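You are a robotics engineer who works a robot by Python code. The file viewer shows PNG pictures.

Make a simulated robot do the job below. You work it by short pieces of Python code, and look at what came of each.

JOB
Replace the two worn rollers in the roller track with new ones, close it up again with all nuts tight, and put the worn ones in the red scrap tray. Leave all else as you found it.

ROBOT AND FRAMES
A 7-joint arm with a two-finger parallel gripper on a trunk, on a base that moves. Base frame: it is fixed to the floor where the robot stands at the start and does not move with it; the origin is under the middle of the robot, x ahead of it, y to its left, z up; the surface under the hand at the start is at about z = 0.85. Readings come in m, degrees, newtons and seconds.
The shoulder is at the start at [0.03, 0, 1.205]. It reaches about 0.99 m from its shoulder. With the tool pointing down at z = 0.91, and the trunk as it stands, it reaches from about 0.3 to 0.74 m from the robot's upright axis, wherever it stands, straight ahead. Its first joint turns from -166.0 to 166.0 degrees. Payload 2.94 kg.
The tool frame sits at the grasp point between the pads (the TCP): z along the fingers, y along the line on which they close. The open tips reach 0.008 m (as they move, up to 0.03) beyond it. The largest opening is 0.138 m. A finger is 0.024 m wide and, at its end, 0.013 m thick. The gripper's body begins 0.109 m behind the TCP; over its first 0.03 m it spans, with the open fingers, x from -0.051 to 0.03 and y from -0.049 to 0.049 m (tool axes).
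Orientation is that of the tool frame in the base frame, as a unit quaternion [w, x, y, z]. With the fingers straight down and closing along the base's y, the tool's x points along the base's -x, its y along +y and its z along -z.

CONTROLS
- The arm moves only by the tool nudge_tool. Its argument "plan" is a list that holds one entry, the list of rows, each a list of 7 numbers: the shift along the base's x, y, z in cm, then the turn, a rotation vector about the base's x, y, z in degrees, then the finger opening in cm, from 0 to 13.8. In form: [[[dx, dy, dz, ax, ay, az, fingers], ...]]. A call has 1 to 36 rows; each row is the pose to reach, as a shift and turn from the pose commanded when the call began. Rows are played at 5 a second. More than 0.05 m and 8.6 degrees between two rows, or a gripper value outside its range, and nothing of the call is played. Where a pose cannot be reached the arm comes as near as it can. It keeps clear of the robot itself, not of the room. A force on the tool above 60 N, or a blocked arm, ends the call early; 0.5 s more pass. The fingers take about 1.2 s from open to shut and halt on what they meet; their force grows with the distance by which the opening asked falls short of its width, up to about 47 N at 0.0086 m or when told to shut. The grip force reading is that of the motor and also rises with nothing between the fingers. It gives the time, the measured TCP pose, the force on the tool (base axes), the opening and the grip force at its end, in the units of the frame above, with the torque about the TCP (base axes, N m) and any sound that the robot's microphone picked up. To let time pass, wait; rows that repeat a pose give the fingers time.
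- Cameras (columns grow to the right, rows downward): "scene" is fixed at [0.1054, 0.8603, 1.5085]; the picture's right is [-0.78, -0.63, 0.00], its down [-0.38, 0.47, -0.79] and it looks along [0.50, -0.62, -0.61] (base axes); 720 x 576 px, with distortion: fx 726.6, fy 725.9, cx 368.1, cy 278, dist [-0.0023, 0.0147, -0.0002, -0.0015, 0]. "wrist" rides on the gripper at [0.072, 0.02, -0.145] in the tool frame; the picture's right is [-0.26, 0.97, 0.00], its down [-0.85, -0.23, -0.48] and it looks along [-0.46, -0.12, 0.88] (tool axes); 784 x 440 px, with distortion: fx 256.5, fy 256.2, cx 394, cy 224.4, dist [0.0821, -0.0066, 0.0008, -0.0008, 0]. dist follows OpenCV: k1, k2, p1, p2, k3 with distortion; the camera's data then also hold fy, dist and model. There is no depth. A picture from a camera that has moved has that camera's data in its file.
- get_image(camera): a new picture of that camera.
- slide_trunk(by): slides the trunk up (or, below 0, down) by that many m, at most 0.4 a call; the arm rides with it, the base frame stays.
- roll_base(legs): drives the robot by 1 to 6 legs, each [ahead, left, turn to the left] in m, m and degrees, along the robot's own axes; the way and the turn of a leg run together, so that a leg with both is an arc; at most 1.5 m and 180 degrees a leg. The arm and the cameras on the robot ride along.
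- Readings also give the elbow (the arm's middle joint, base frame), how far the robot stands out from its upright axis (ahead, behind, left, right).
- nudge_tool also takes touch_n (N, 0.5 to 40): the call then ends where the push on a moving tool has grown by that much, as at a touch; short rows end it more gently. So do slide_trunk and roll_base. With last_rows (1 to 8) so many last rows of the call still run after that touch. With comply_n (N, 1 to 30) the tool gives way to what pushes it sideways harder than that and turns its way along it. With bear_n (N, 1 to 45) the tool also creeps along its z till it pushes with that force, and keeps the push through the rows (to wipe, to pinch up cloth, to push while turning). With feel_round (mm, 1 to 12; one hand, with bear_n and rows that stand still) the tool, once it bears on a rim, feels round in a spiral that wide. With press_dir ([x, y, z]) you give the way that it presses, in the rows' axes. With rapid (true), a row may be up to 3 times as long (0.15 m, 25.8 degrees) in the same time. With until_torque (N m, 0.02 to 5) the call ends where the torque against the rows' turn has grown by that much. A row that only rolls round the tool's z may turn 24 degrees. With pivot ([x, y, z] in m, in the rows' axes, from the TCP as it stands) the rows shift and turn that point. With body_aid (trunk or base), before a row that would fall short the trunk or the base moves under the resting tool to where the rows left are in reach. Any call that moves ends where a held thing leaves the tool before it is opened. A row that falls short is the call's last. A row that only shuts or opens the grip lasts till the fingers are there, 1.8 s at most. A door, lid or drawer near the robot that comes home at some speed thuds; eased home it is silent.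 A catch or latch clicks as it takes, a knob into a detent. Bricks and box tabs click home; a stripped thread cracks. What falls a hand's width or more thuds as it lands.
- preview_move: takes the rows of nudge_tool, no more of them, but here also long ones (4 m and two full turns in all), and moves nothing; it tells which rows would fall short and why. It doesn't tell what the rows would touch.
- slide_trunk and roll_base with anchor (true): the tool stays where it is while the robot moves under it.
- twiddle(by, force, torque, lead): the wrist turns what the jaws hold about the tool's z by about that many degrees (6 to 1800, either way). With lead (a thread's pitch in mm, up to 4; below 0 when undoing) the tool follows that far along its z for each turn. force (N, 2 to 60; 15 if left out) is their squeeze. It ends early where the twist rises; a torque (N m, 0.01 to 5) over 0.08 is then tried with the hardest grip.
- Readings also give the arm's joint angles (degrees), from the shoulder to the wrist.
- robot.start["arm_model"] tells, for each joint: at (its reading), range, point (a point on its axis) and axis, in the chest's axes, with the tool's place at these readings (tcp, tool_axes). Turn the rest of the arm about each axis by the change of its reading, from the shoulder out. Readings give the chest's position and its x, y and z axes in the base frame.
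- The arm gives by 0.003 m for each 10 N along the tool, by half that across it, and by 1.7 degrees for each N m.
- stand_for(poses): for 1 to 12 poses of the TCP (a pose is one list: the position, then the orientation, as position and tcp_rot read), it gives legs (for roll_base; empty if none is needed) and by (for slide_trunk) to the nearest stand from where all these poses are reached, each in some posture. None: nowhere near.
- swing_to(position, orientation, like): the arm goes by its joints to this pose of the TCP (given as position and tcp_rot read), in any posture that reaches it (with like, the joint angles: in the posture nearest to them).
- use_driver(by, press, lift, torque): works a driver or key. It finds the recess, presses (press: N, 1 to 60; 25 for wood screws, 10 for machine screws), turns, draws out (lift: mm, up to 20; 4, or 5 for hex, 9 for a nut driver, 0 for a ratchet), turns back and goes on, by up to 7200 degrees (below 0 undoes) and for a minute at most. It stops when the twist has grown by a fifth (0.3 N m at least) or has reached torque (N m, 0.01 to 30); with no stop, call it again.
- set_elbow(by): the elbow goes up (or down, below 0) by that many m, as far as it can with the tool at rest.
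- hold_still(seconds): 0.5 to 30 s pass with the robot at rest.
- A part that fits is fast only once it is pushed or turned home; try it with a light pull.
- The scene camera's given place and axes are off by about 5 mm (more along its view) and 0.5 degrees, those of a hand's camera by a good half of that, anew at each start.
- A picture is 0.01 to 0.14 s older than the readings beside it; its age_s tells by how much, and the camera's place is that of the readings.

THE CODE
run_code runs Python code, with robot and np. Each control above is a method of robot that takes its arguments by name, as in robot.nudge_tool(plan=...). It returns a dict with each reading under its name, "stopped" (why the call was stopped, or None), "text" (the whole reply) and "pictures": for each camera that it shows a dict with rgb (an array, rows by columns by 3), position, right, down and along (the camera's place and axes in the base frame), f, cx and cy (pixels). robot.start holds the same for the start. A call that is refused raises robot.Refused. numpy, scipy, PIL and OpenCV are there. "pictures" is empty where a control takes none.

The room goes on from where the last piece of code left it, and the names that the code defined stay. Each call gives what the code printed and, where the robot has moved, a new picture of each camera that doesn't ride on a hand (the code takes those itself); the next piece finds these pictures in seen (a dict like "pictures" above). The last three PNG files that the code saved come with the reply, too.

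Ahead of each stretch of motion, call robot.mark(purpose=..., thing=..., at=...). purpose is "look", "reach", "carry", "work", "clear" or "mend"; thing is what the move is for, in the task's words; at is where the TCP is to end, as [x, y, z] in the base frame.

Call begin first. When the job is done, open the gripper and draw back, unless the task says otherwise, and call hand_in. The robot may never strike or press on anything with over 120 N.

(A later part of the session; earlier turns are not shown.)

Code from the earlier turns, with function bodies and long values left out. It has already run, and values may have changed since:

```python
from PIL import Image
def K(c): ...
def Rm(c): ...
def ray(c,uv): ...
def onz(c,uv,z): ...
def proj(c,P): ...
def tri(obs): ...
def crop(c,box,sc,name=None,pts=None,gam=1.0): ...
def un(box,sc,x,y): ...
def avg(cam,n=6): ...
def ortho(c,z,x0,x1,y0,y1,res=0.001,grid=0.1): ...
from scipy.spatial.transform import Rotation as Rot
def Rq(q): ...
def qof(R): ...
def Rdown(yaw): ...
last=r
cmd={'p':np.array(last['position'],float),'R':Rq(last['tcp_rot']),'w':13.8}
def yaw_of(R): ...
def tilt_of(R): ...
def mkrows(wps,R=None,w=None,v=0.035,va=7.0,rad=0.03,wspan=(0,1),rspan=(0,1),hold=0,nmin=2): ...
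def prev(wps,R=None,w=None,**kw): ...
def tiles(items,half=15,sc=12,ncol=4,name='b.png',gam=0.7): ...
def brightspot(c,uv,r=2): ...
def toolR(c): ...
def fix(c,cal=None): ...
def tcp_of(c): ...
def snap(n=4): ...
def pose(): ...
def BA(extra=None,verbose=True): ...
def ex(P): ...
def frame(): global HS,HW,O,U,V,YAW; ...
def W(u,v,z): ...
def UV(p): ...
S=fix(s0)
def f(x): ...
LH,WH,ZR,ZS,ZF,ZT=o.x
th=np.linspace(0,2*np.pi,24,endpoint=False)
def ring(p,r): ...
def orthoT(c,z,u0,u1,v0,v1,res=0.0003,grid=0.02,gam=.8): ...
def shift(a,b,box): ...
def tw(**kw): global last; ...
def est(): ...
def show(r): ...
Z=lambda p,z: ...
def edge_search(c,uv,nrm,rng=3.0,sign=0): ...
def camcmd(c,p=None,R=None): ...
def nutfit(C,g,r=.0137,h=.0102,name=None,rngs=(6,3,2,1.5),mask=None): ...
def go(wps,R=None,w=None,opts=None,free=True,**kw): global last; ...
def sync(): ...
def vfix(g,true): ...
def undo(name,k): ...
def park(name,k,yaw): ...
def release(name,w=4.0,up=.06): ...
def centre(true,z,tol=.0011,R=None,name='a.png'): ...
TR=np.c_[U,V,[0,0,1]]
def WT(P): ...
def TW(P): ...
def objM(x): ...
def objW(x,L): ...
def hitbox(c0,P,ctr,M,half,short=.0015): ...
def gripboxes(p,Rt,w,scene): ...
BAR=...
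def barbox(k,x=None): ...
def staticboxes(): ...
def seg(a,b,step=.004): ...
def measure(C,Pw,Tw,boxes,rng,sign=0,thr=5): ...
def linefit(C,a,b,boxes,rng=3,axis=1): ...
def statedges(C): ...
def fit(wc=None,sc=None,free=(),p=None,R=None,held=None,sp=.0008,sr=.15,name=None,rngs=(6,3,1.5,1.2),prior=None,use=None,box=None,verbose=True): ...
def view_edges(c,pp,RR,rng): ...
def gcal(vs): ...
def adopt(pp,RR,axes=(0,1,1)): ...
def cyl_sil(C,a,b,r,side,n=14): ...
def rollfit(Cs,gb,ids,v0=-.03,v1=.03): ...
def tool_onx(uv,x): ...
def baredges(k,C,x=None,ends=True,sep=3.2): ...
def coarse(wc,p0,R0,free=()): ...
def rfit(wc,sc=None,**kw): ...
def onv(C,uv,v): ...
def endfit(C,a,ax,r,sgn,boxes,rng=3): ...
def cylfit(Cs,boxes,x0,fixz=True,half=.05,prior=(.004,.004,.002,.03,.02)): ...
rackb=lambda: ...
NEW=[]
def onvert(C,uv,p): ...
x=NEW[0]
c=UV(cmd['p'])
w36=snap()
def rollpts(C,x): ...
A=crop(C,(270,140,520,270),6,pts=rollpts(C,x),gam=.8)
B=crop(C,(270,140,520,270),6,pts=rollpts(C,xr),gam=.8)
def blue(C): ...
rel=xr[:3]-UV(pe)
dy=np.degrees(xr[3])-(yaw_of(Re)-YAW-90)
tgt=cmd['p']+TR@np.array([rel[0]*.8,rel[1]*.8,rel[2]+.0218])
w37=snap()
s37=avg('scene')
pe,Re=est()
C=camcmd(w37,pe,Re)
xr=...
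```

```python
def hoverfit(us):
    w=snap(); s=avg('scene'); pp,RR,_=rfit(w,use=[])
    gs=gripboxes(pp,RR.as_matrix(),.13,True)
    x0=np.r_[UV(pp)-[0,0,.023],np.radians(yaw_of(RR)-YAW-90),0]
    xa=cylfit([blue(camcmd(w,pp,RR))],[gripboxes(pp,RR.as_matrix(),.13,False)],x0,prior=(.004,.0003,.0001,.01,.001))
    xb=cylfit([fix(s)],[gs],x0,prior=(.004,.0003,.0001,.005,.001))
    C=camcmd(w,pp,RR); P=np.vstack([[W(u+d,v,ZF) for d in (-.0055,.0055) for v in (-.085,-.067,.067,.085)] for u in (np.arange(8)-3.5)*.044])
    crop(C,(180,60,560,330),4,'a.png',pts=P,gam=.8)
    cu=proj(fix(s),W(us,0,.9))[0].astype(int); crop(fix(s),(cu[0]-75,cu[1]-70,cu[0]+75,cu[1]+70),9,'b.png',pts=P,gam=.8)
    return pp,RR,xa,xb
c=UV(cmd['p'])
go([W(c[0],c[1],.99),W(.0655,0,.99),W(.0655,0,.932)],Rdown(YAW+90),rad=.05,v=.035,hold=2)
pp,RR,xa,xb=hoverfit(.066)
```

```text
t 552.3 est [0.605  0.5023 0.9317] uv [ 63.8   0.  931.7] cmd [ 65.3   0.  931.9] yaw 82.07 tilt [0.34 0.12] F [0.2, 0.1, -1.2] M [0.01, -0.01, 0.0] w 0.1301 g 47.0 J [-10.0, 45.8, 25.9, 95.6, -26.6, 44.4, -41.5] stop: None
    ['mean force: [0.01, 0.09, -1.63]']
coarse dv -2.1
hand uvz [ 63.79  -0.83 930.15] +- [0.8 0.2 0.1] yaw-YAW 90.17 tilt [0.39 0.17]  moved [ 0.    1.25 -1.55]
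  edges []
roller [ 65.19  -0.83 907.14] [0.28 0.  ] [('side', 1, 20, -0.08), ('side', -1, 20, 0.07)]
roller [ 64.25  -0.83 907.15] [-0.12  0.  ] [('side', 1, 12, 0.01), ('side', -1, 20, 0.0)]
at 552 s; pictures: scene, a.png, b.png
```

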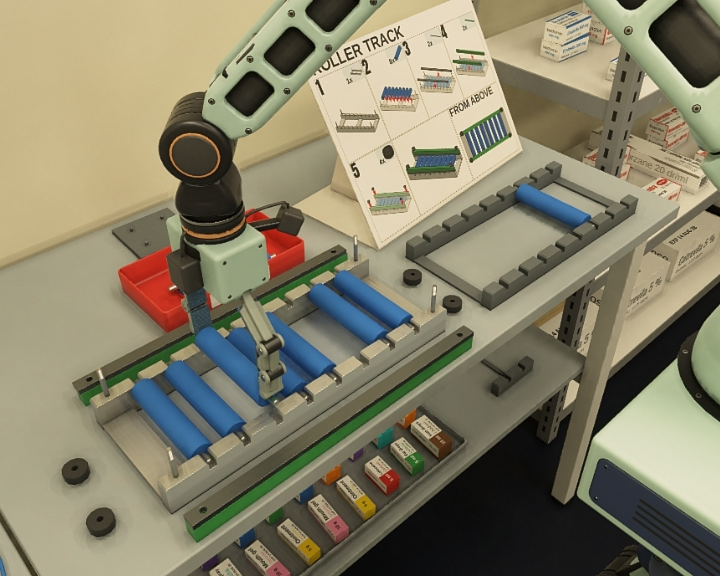

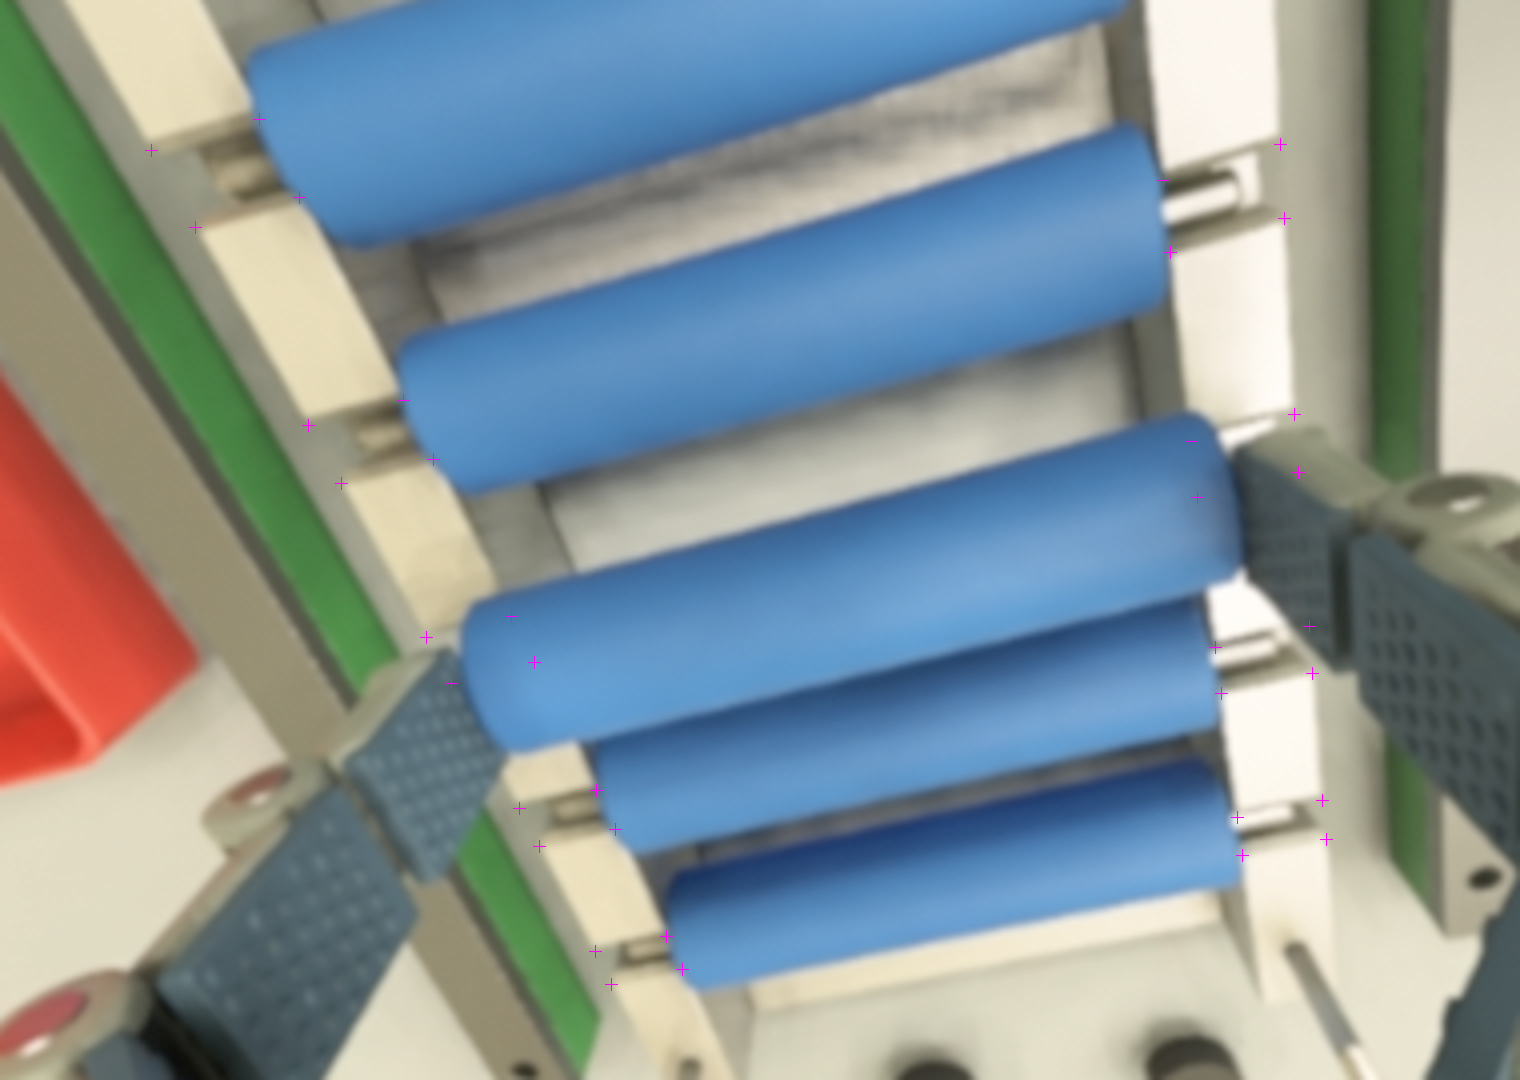

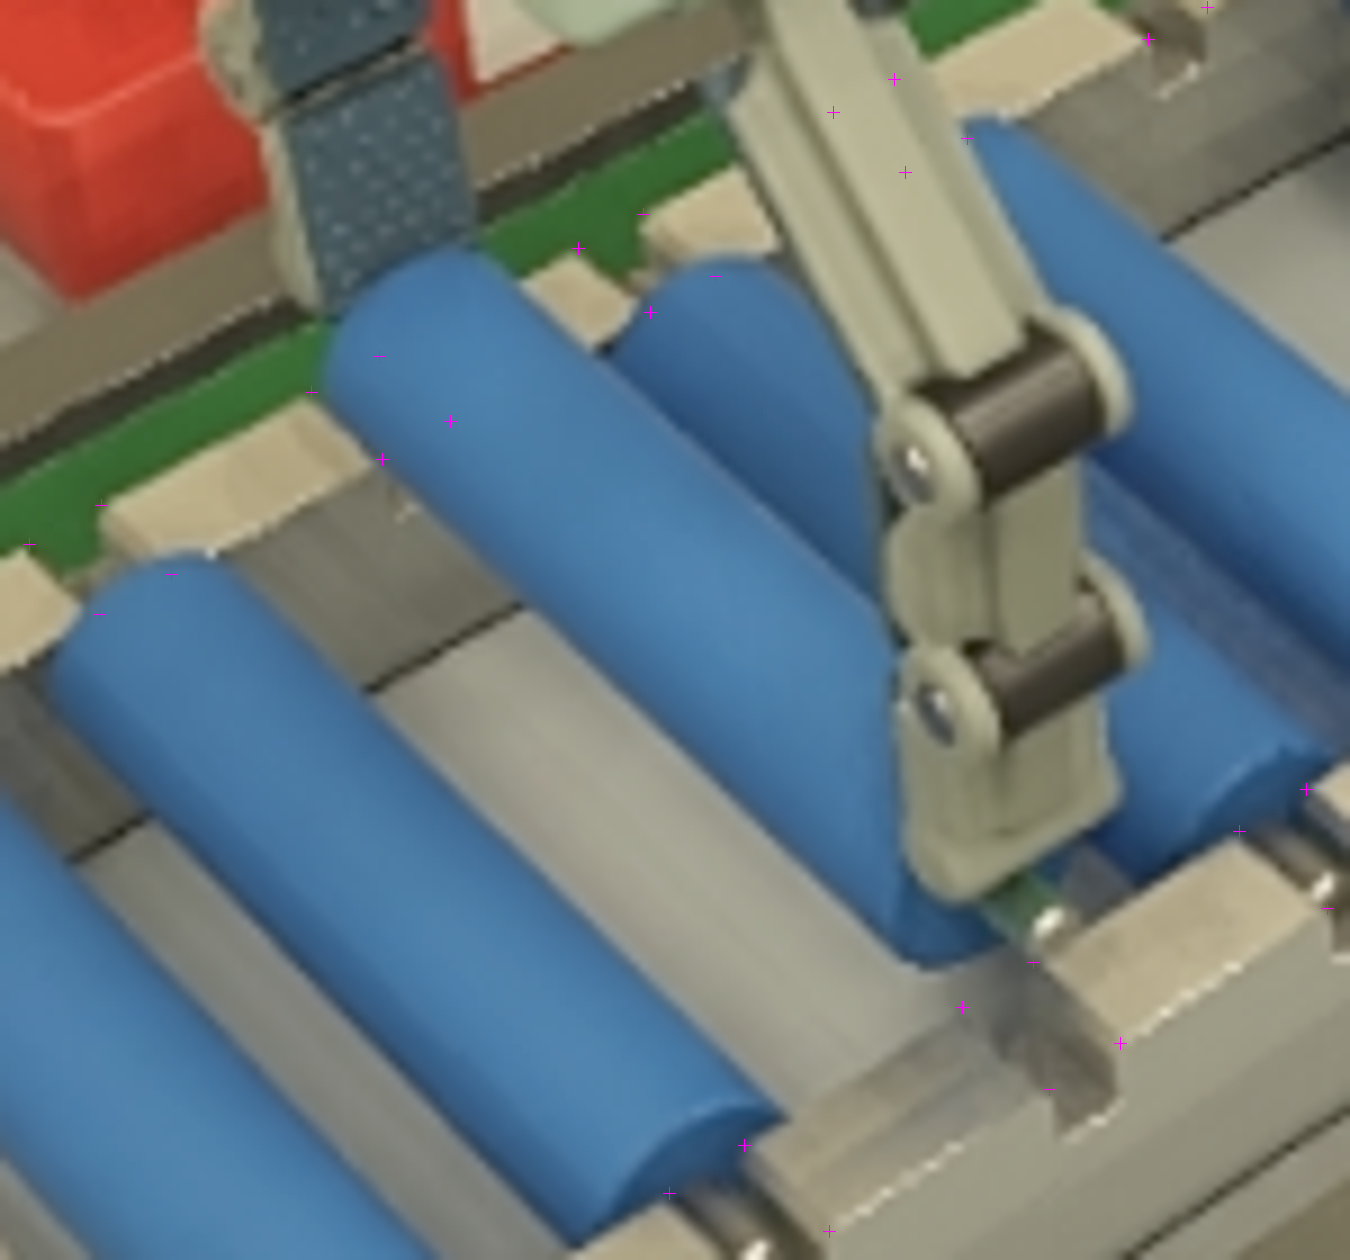

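```python
c=UV(cmd['p']); t=c+[.001,.0005,0]
r=go([W(t[0],t[1],.926),W(t[0],t[1],.899)],opts=dict(touch_n=3.5),v=.005,rad=.003)
w38=snap(); s38=avg('scene')
pp,RR,_=rfit(w38,use=[])
xb=cylfit([fix(s38)],[gripboxes(pp,RR.as_matrix(),.13,True)],[.066,0,.8812,0,0],prior=(.0008,.001,.003,.005,.01))
crop(s38,(170,310,320,450),9,'b.png',gam=.8);
crop(w38,(180,60,560,330),4,'a.png',gam=.8);
```

```text
t 554.5 est [0.6047 0.5051 0.9058] uv [ 66.5  -0.7 905.8] cmd [ 66.5  -0.7 905.8] yaw 82.11 tilt [0.21 0.22] F [-0.7, 0.0, -1.3] M [-0.01, 0.02, -0.06] w 0.1301 g 46.4 J [-11.2, 48.7, 24.6, 95.0, -27.7, 42.1, -40.6] stop: stopped in row 8: the force on the tool changed by as much as was asked; the commanded pose now lies on the row's line, as far along as the tool got
    ["stopped in row 8: the force on the tool changed by as much as was asked; the commanded pose now lies on the row's line, as far along as the tool got"]
coarse dv -0.6
hand uvz [ 66.46  -0.32 904.53] +- [0.8  0.15 0.09] yaw-YAW 90.18 tilt [0.21 0.11]  moved [ 0.    1.   -1.24]
  edges []
roller [ 65.95   0.   880.45] [-0.06  0.09] [('side', 1, 11, -0.05), ('side', -1, 20, 0.03)]
at 554 s; pictures: scene, b.png, a.png
```

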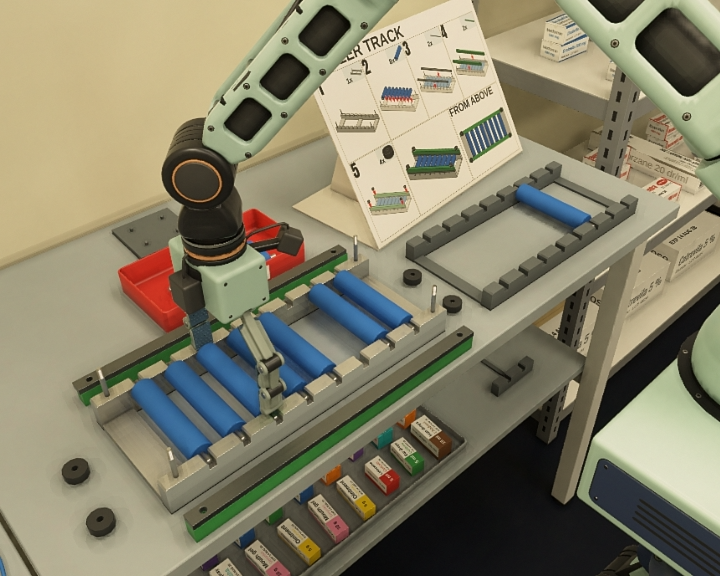

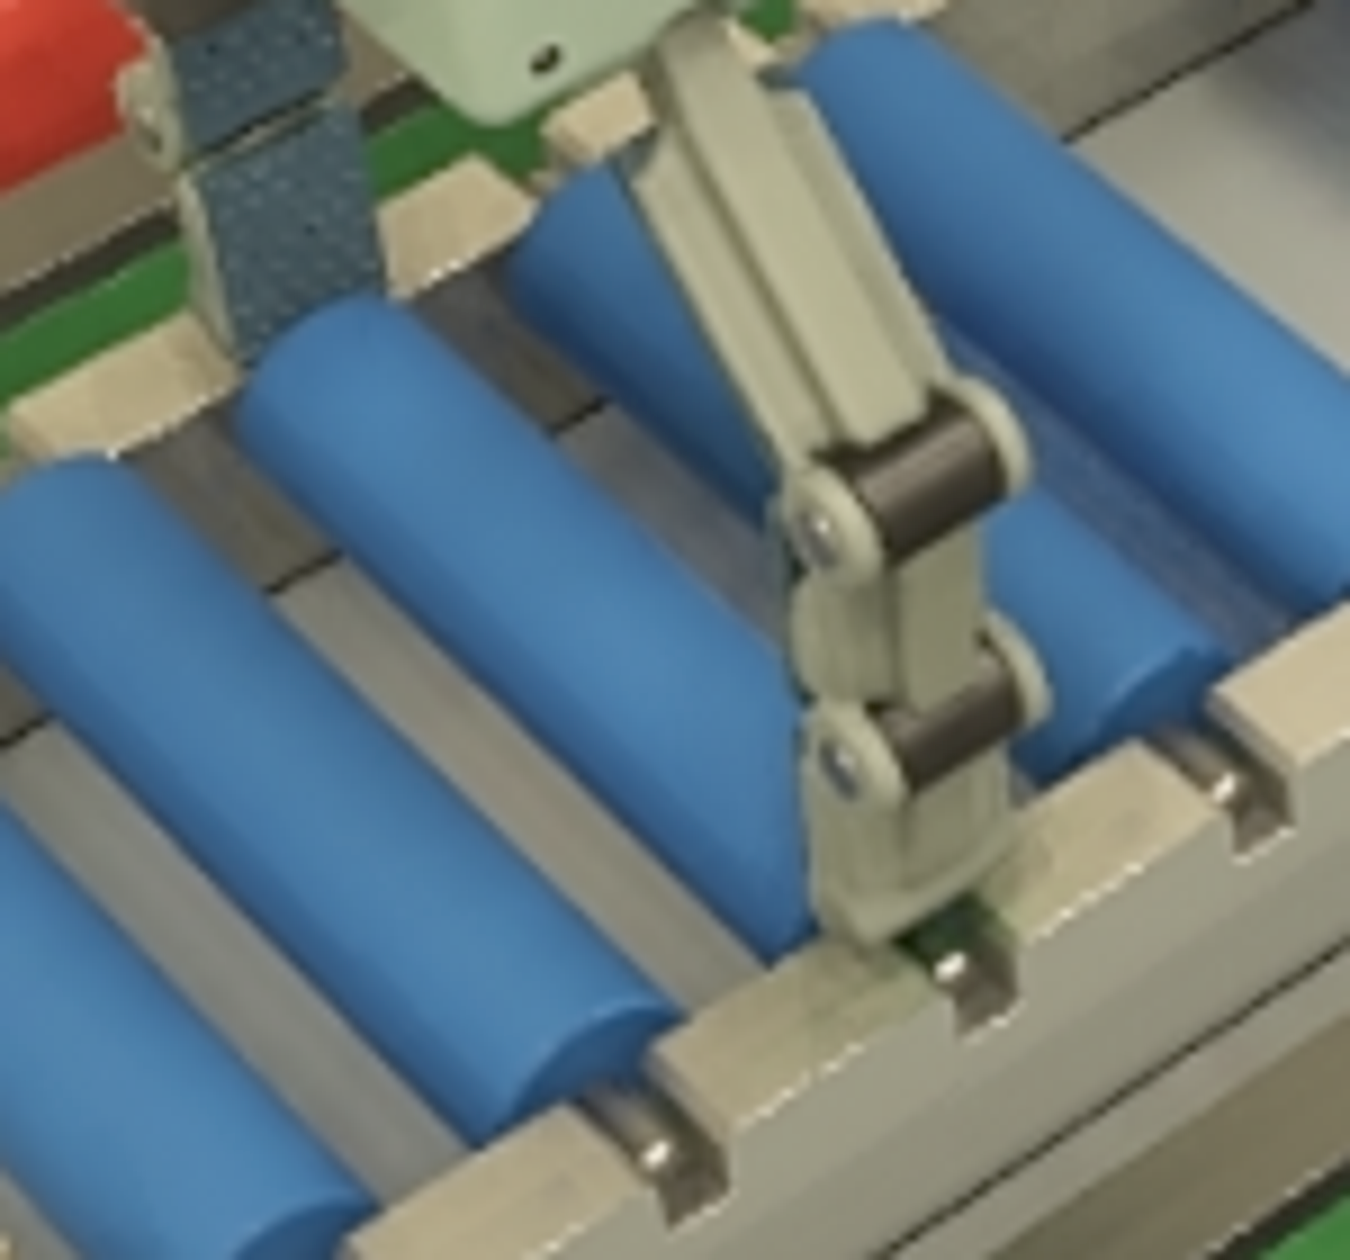

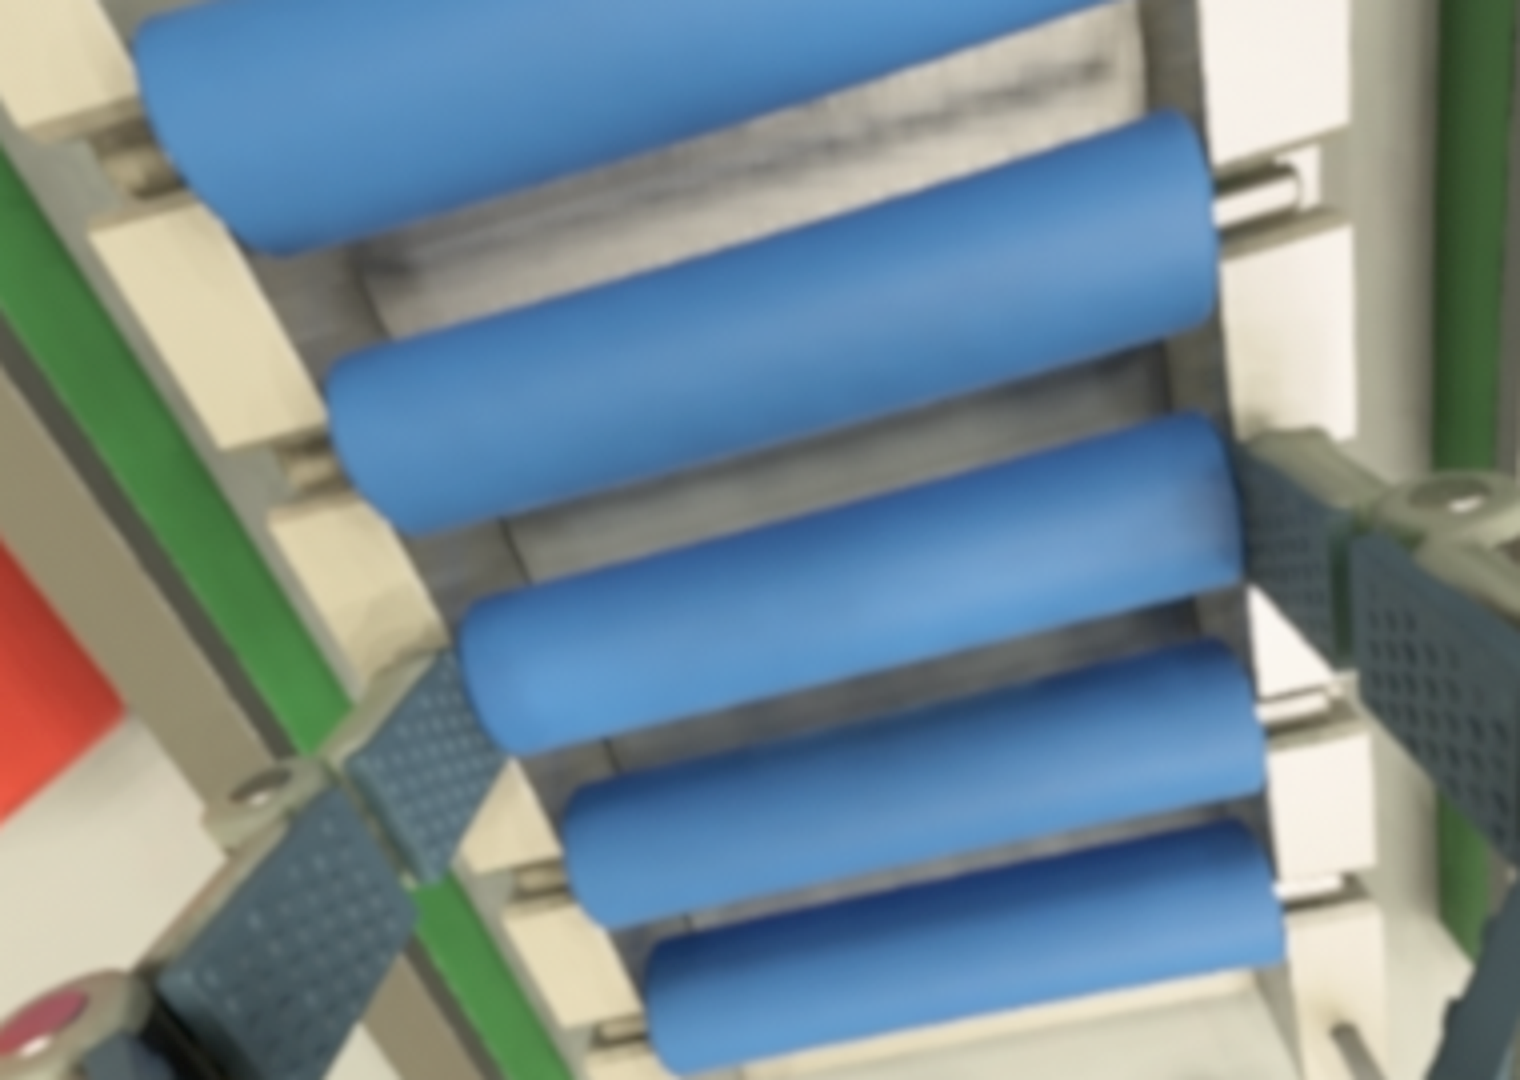

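```python
release('first new roller',w=13.8)
x=NEW[1].copy(); x[2]=.8713; x[3]=np.radians(-.45)
robot.mark(purpose='reach',thing='second new roller',at=W(x[0],x[1],.8937).tolist())
c=UV(cmd['p'])
go([W(c[0],c[1],.97),W(x[0],x[1],.97),W(x[0],x[1],.903)],Rdown(YAW+89.6),rad=.05,v=.042,hold=2)
w39=snap(); s39=avg('scene')
pe,Re=est(); C=camcmd(w39,pe,Re)
xr=cylfit([blue(C)],[gripboxes(pe,Re.as_matrix(),.138,False)],x,prior=(.004,.004,.0007,.03,.001))
rel=xr[:3]-UV(pe); dy=np.degrees(xr[3])-(yaw_of(Re)-YAW-90); print(rel*1000,dy)
crop(C,(270,140,520,270),6,'a.png',pts=rollpts(C,xr),gam=.8);
assert np.abs(rel[:2]).max()<.003 and abs(dy)<1 and -.034<rel[2]<-.028
tgt=cmd['p']+TR@np.array([rel[0]*.8,rel[1]*.8,rel[2]+.0215])
go([tgt],Rot.from_euler('z',dy*.7,degrees=True)*cmd['R'],v=.004,hold=1,free=False)
go([cmd['p']],w=11.8,nmin=2,hold=2,free=False)
assert .126<last['width']<.132
robot.mark(purpose='carry',thing='second new roller',at=W(-.066,0,.9045).tolist())
r=go([cmd['p']+[0,0,.018]],opts=dict(touch_n=10),v=.006,free=False)
w40=snap(); crop(w40,(270,140,520,270),6,'b.png',gam=.8);
```

```text
t 555.2 est [0.6066 0.5045 0.906 ] uv [ 66.1   1.3 906. ] cmd [ 66.5  -0.7 905.8] yaw 82.12 tilt [0.21 0.2 ] F [0.3, 0.5, 0.4] M [0.02, 0.01, 0.01] w 0.1381 g 0.1 J [-11.1, 48.8, 24.6, 94.8, -27.6, 42.3, -40.7] stop: None
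    ['mean force: [0.1, 0.22, 0.2]']
t 559.9 est [ 0.5052 -0.0965  0.9039] uv [-543.1  -14.4  903.9] cmd [-542.2  -15.   903.5] yaw 81.24 tilt [-0.26 -0.13] F [0.1, -0.3, -0.2] M [0.02, -0.04, -0.01] w 0.1381 g 0.0 J [52.8, 52.9, 22.2, 85.1, -24.8, 46.9, -110.4] stop: None
    ['mean force: [-0.13, -0.07, -0.01]']
roller [-539.79  -15.26  872.39] [-0.34  0.  ] [('side', 1, 20, -0.39), ('side', -1, 20, 0.83), ('end', 1, 10, -0.24), ('end', -1, 8, 0.42)]
[  3.3488  -0.8924 -31.539 ] 0.31328528122722815
Traceback (most recent call last):
  File "code56", line 12, in <module>
    assert np.abs(rel[:2]).max()<.003 and abs(dy)<1 and -.034<rel[2]<-.028
           ^^^^^^^^^^^^^^^^^^^^^^^^^^^^^^^^^^^^^^^^^^^^^^^^^^^^^^^^^^^^^^^
AssertionError
at 560 s; pictures: scene, a.png
```

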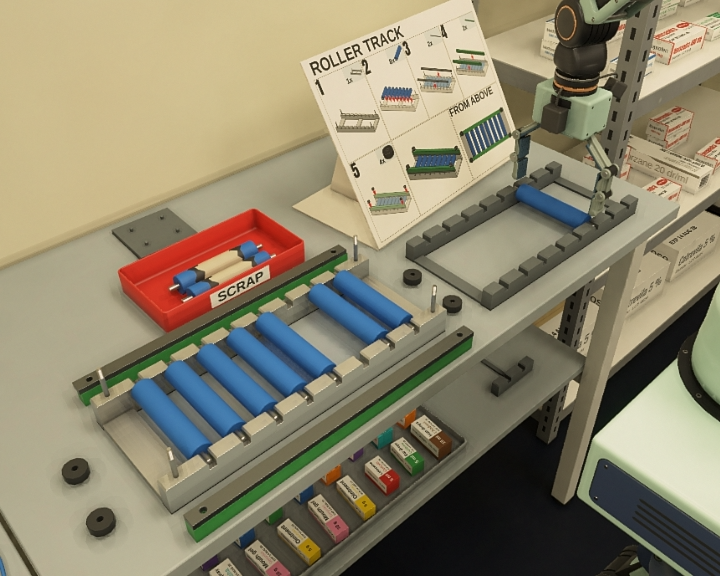

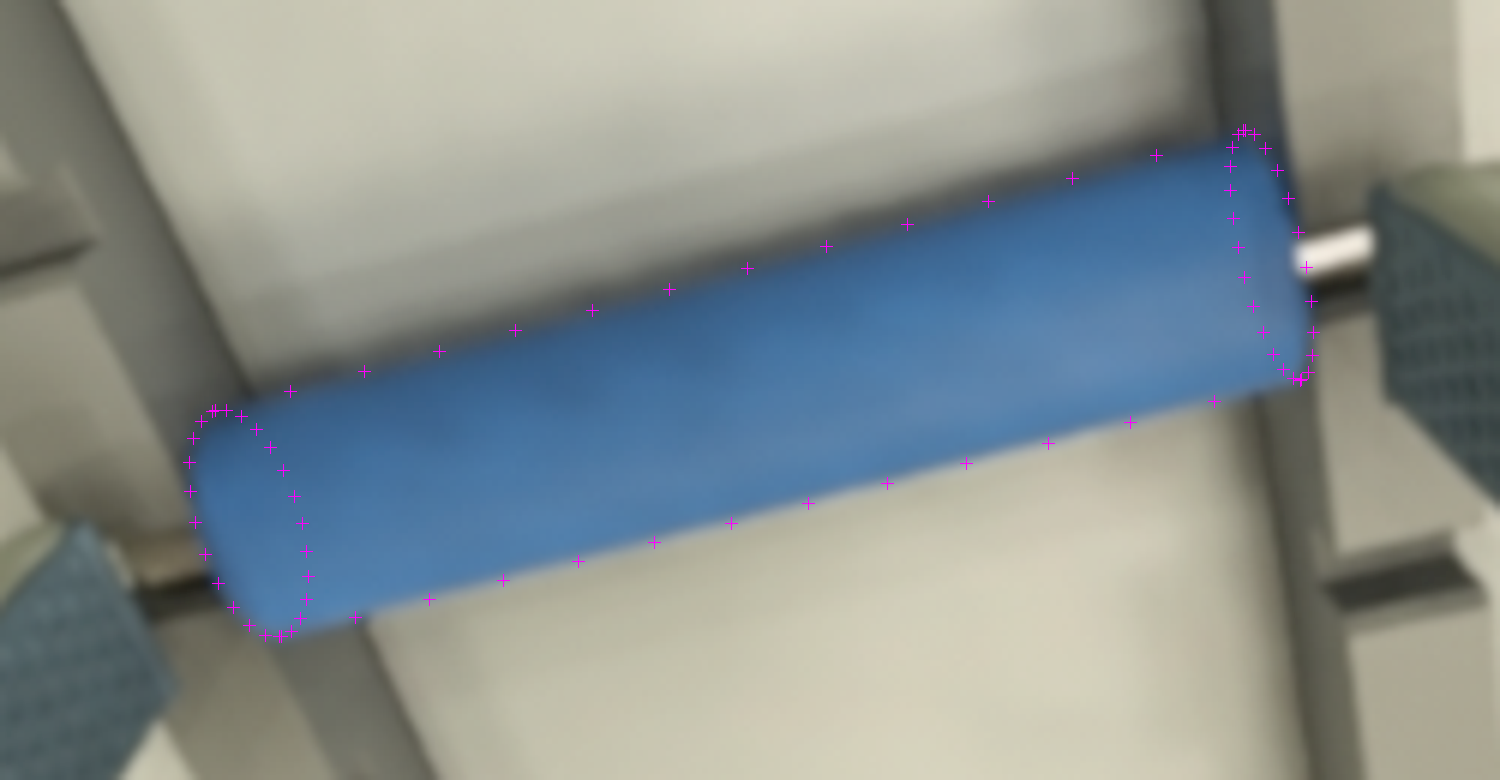

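```python
tgt=cmd['p']+TR@np.array([rel[0]*.8,rel[1]*.8,rel[2]+.0207])
go([tgt],Rot.from_euler('z',dy*.7,degrees=True)*cmd['R'],v=.004,hold=1,free=False)
go([cmd['p']],w=11.8,nmin=2,hold=2,free=False)
assert .126<last['width']<.132
robot.mark(purpose='carry',thing='second new roller',at=W(-.066,0,.9045).tolist())
r=go([cmd['p']+[0,0,.018]],opts=dict(touch_n=10),v=.006,free=False)
assert not r['stopped'] and r['gripper_force']>30 and r['width']>.126
c=UV(cmd['p'])
go([W(c[0],c[1],.99),W(-.0662,0,.99),W(-.0662,0,.932)],Rdown(YAW+90),rad=.05,v=.035,hold=2)
pp,RR,xa,xb=hoverfit(-.066)
```

```text
t 561.4 est [ 0.5048 -0.0922  0.892 ] uv [-538.9  -15.3  892. ] cmd [-539.5  -15.7  892.6] yaw 81.67 tilt [-0.19 -0.11] F [-0.9, 0.3, -0.3] M [0.02, -0.01, -0.03] w 0.1381 g 0.0 J [52.5, 54.0, 21.8, 85.5, -25.3, 45.4, -110.3] stop: None
t 562.8 est [ 0.5063 -0.0922  0.8929] uv [-538.7  -13.8  892.9] cmd [-539.5  -15.7  892.6] yaw 81.75 tilt [-0.01 -0.06] F [0.0, 0.2, 2.9] M [0.02, -0.1, 0.03] w 0.1301 g 46.8 J [52.6, 53.9, 21.9, 85.5, -25.2, 45.4, -110.4] stop: None
    ['mean force: [0.16, 0.04, 2.12]']
t 564.3 est [ 0.5047 -0.0927  0.9103] uv [-539.5  -15.4  910.3] cmd [-539.5  -15.7  910.6] yaw 81.75 tilt [-0.28 -0.09] F [0.2, -0.8, -1.3] M [-0.01, 0.03, -0.02] w 0.1301 g 46.6 J [52.8, 52.0, 22.5, 85.9, -24.6, 47.1, -110.6] stop: None
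t 568.6 est [0.5869 0.3746 0.9305] uv [-65.3   0.1 930.5] cmd [-65.9   0.  931.5] yaw 82.08 tilt [0.05 0.03] F [0.5, 0.0, -1.7] M [-0.03, 0.05, 0.03] w 0.1301 g 47.0 J [4.9, 40.4, 25.5, 106.5, -26.4, 38.9, -53.7] stop: None
    ['mean force: [0.21, -0.05, -1.26]']
coarse dv -1.2
hand uvz [-65.26  -0.56 929.4 ] +- [0.8  0.2  0.09] yaw-YAW 90.23 tilt [ 0.05 -0.04]  moved [ 0.    0.49 -1.12]
  edges []
roller [-63.24  -0.56 906.43] [ 0.19 -0.  ] [('side', 1, 20, 0.15), ('side', -1, 20, -0.17)]
roller [-67.93  -0.56 906.4 ] [0.16 0.  ] [('side', 1, 14, 0.02), ('side', -1, 20, -0.01)]
at 569 s; pictures: scene, a.png, b.png
```

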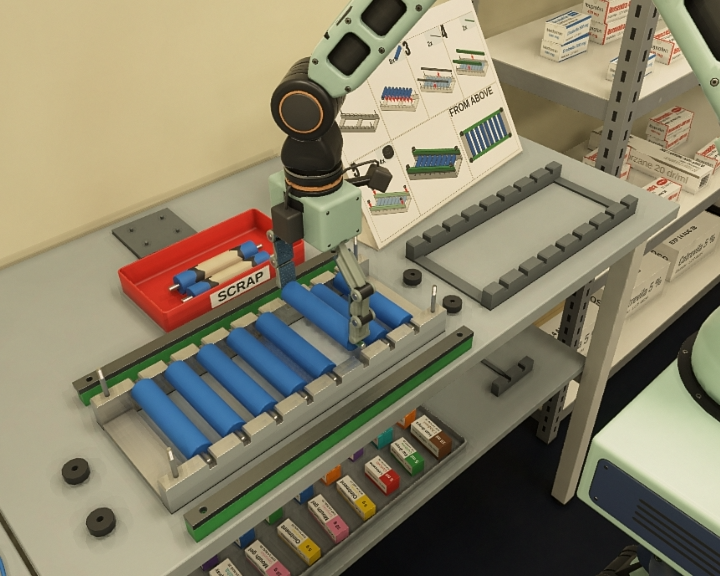

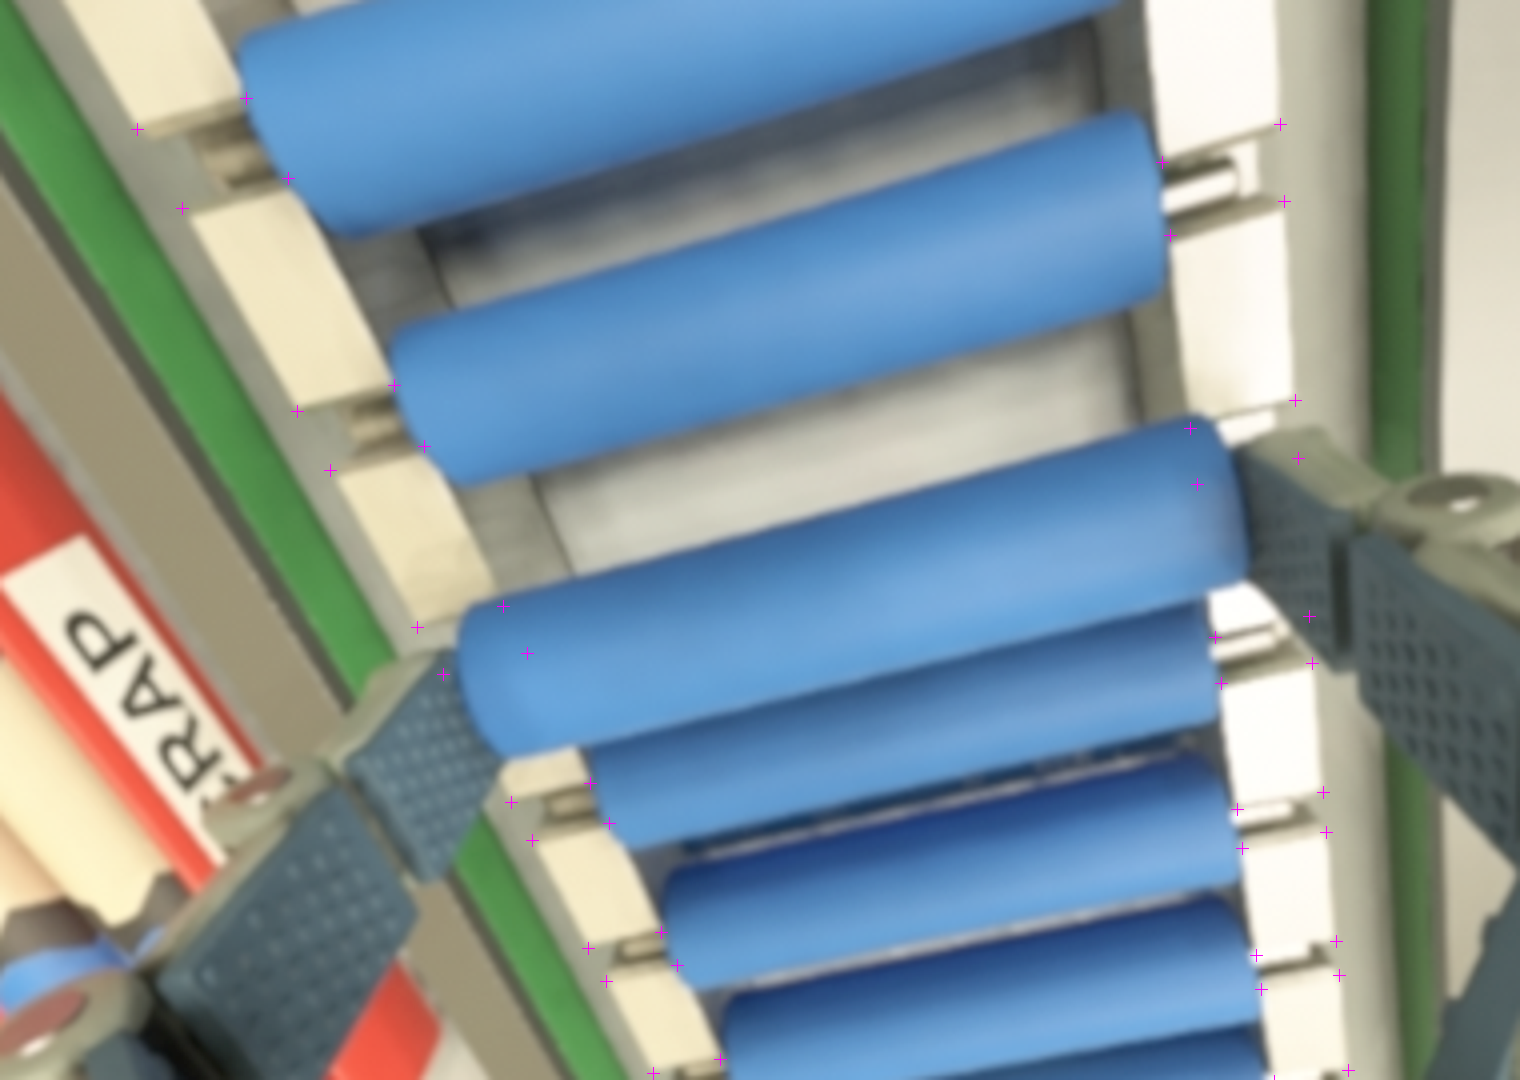

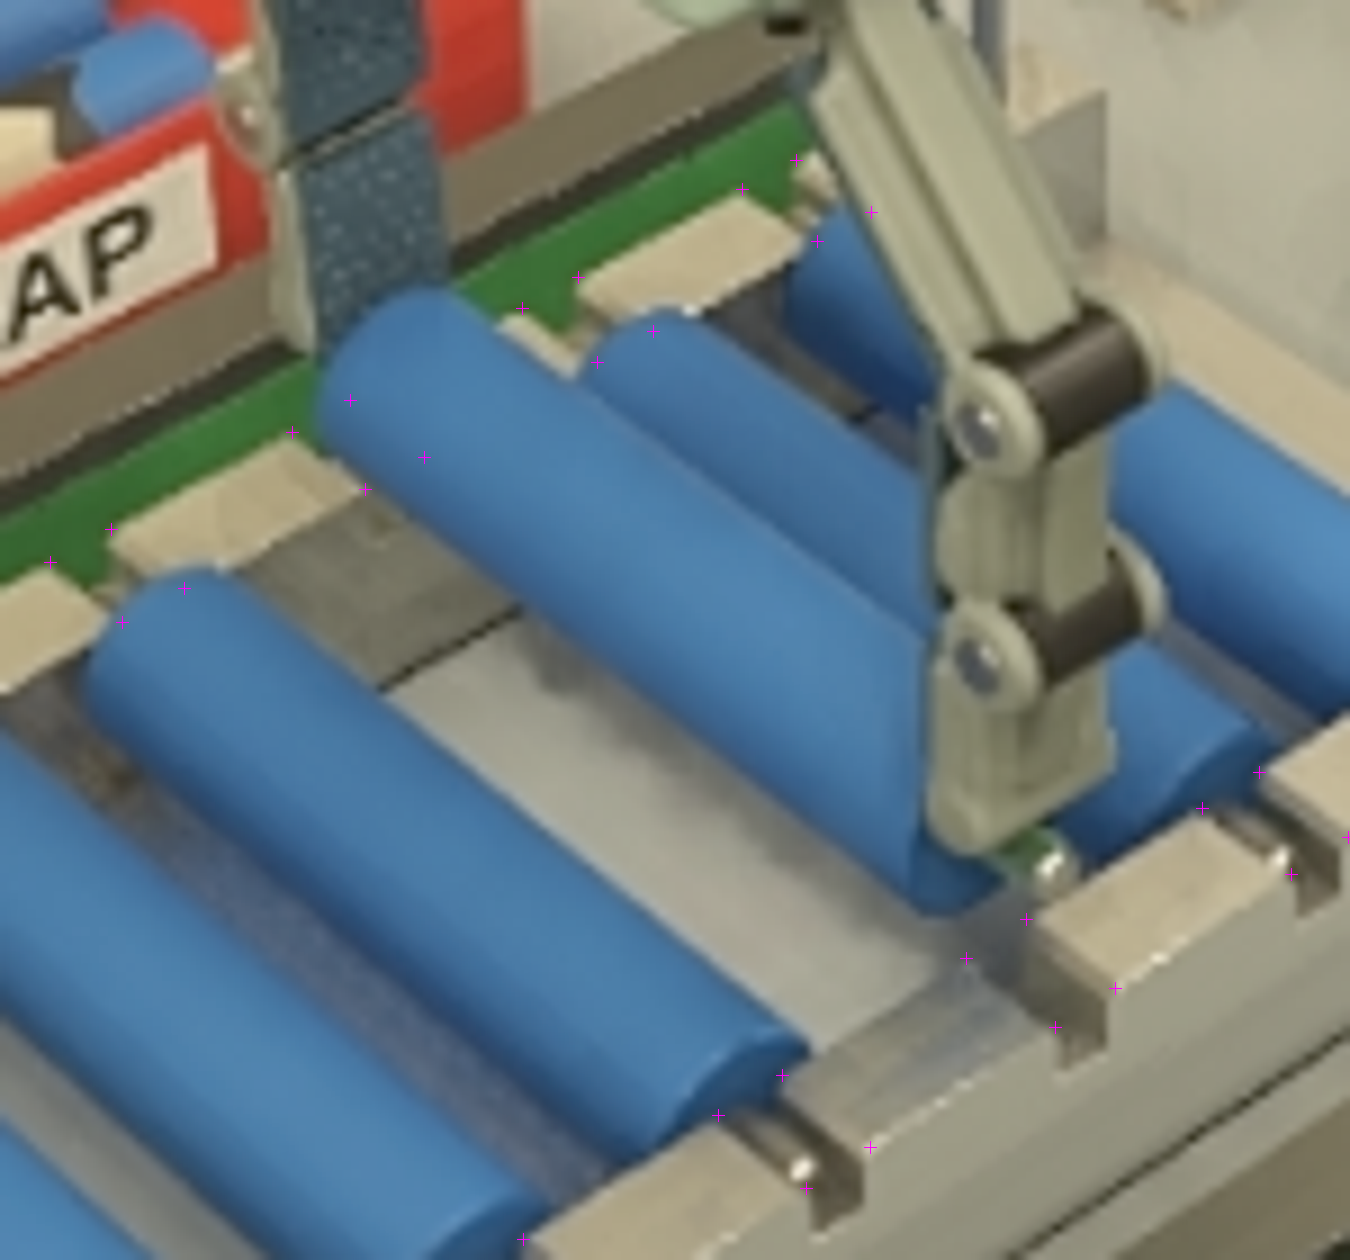

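```python
c=UV(cmd['p']); t=c+[-.0004,.0003,0]
r=go([W(t[0],t[1],.897)],opts=dict(touch_n=3.5),v=.005)
w41=snap(); s41=avg('scene')
pp,RR,_=rfit(w41,use=[])
xb=cylfit([fix(s41)],[gripboxes(pp,RR.as_matrix(),.13,True)],[-.066,0,.8812,0,0],prior=(.0008,.001,.003,.005,.01))
crop(s41,(250,260,400,400),9,'b.png',gam=.8);
```

```text
t 571.0 est [0.5879 0.3744 0.9022] uv [-65.3   1.2 902.2] cmd [-66.2   0.3 902.2] yaw 81.99 tilt [-0.03 -0.03] F [-0.7, -0.5, 1.6] M [0.06, 0.21, 0.01] w 0.1301 g 46.6 J [3.4, 43.7, 23.6, 106.0, -28.0, 36.1, -52.4] stop: stopped in row 10: the force on the tool changed by as much as was asked; the commanded pose now lies on the row's line, as far along as the tool got
    ["stopped in row 10: the force on the tool changed by as much as was asked; the commanded pose now lies on the row's line, as far along as the tool got"]
coarse dv -0.6
hand uvz [-65.26   0.75 901.76] +- [0.8  0.15 0.07] yaw-YAW 90.18 tilt [-0.04 -0.08]  moved [ 0.    0.2  -0.44]
  edges []
roller [-66.16   0.   880.56] [ 0.02 -0.05] [('side', 1, 15, -0.11), ('side', -1, 20, 0.09)]
at 571 s; pictures: scene, b.png
```

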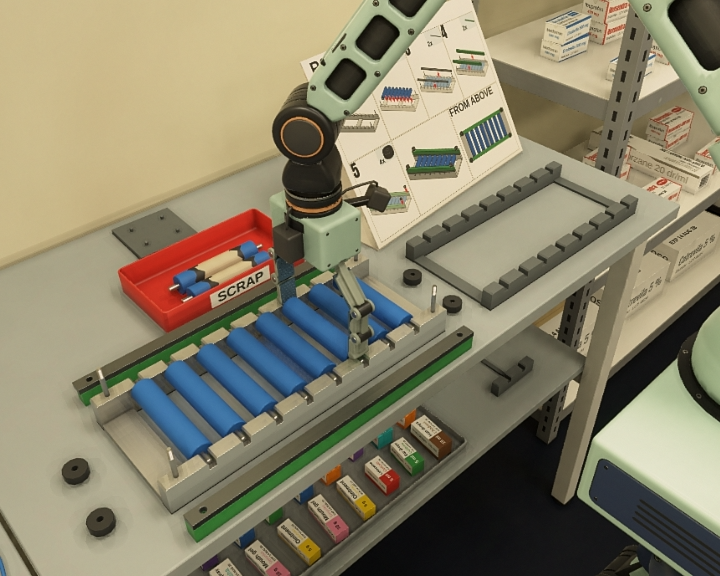

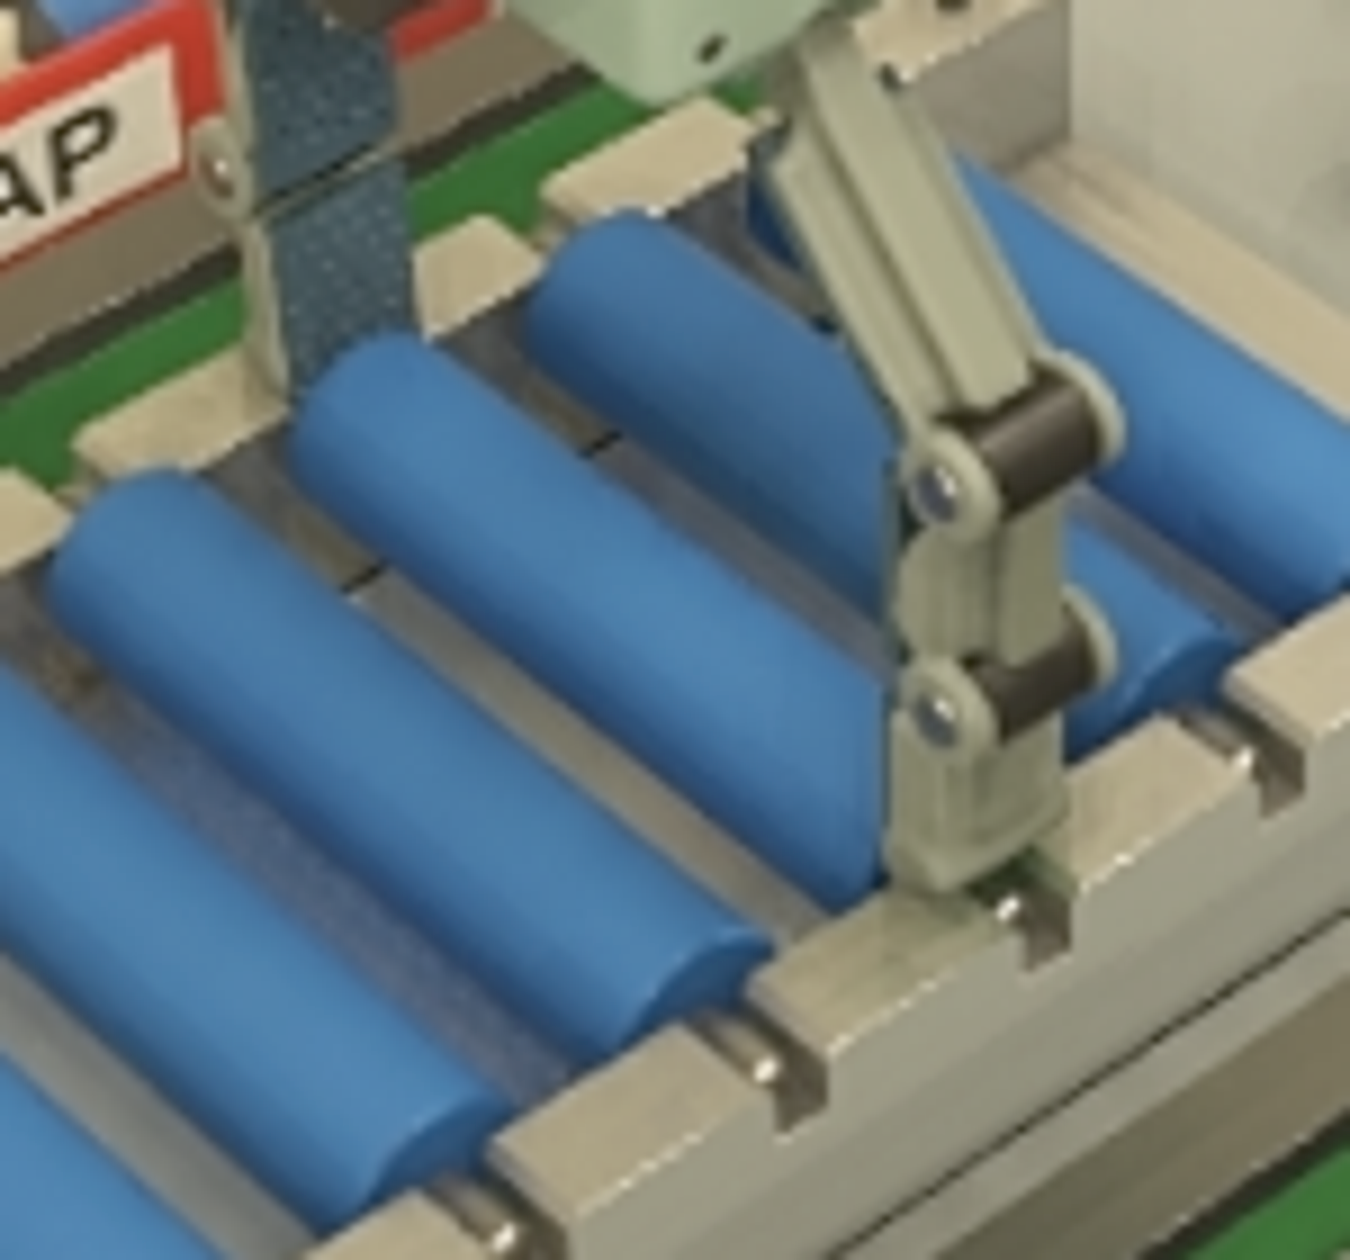

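```python
release('second new roller',w=13.8)
xs_=BAR['stripF']['x']
robot.mark(purpose='reach',thing='far dark strip',at=W(xs_[0],xs_[1],.9033).tolist())
c=UV(cmd['p'])
go([W(c[0],c[1],.962),W(xs_[0],.1252,.962),W(xs_[0],.1252,.912)],Rdown(YAW+90),w=2.7,wspan=(.15,.6),rad=.025,v=.028,hold=2)
w42=snap(); s42=avg('scene')
BAR['stripF']['x'][2]=.8708; BAR['stripF']['x'][4:]=0
_,_,xs=fit(None,s42,free=['stripF'],prior=[.001,.001,.0002,.01,.001,.001],rngs=(2,1.5,1.2)); BAR['stripF']['x']=xs['stripF']
pp,RR,_=rfit(w42,name='f',use=['stripF'])
crop(s42,(60,230,480,540),4,'b.png',gam=.8);
```

```text
t 571.8 est [0.5879 0.3745 0.9022] uv [-65.2   1.1 902.2] cmd [-66.2   0.3 902.2] yaw 82.04 tilt [-0.04 -0.04] F [0.5, 0.4, 1.3] M [0.04, 0.01, 0.0] w 0.1381 g 0.1 J [3.4, 43.7, 23.6, 106.0, -28.0, 36.1, -52.4] stop: None
    ['mean force: [0.14, -0.23, -0.01]']
t 574.5 est [0.7222 0.4227 0.9113] uv [  1.4 127.2 911.3] cmd [  1.3 125.7 911.7] yaw 81.89 tilt [-0.23 -0.24] F [0.0, 0.0, 0.1] M [0.0, -0.02, 0.02] w 0.027 g 0.1 J [-4.5, 60.0, 24.5, 69.5, -25.9, 56.1, -57.0] stop: None
    ['mean force: [-0.06, -0.16, -0.4]']
hand uvz [  1.45 127.25 911.35] +- [0.8 0.8 0.8] yaw-YAW 90.00 tilt [-0.23 -0.24]  moved [0. 0. 0.]
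stripF [  0.48 125.41 870.84] [-0.01 -0.01  0.  ] +- [0.3  0.25 0.19] [0.09 0.06 0.06] holes L/R [[192.8, 125.4, 870.8], [-191.8, 125.4, 870.9]]
  edges [(0, 'stripF', 78, 0.05), (0, 'stripF', 92, -0.2), (0, 'stripF', 92, 0.16), (0, 'stripF', 13, 0.01)]
coarse dv 1.5
hand uvz [  1.45 127.94 910.99] +- [0.8  0.18 0.43] yaw-YAW 89.97 tilt [-0.25 -0.27]  moved [ 0.   -0.81 -0.36]
  edges [(0, 'stripF', 24, -0.08)]
at 575 s; pictures: scene, f0.png, b.png
```

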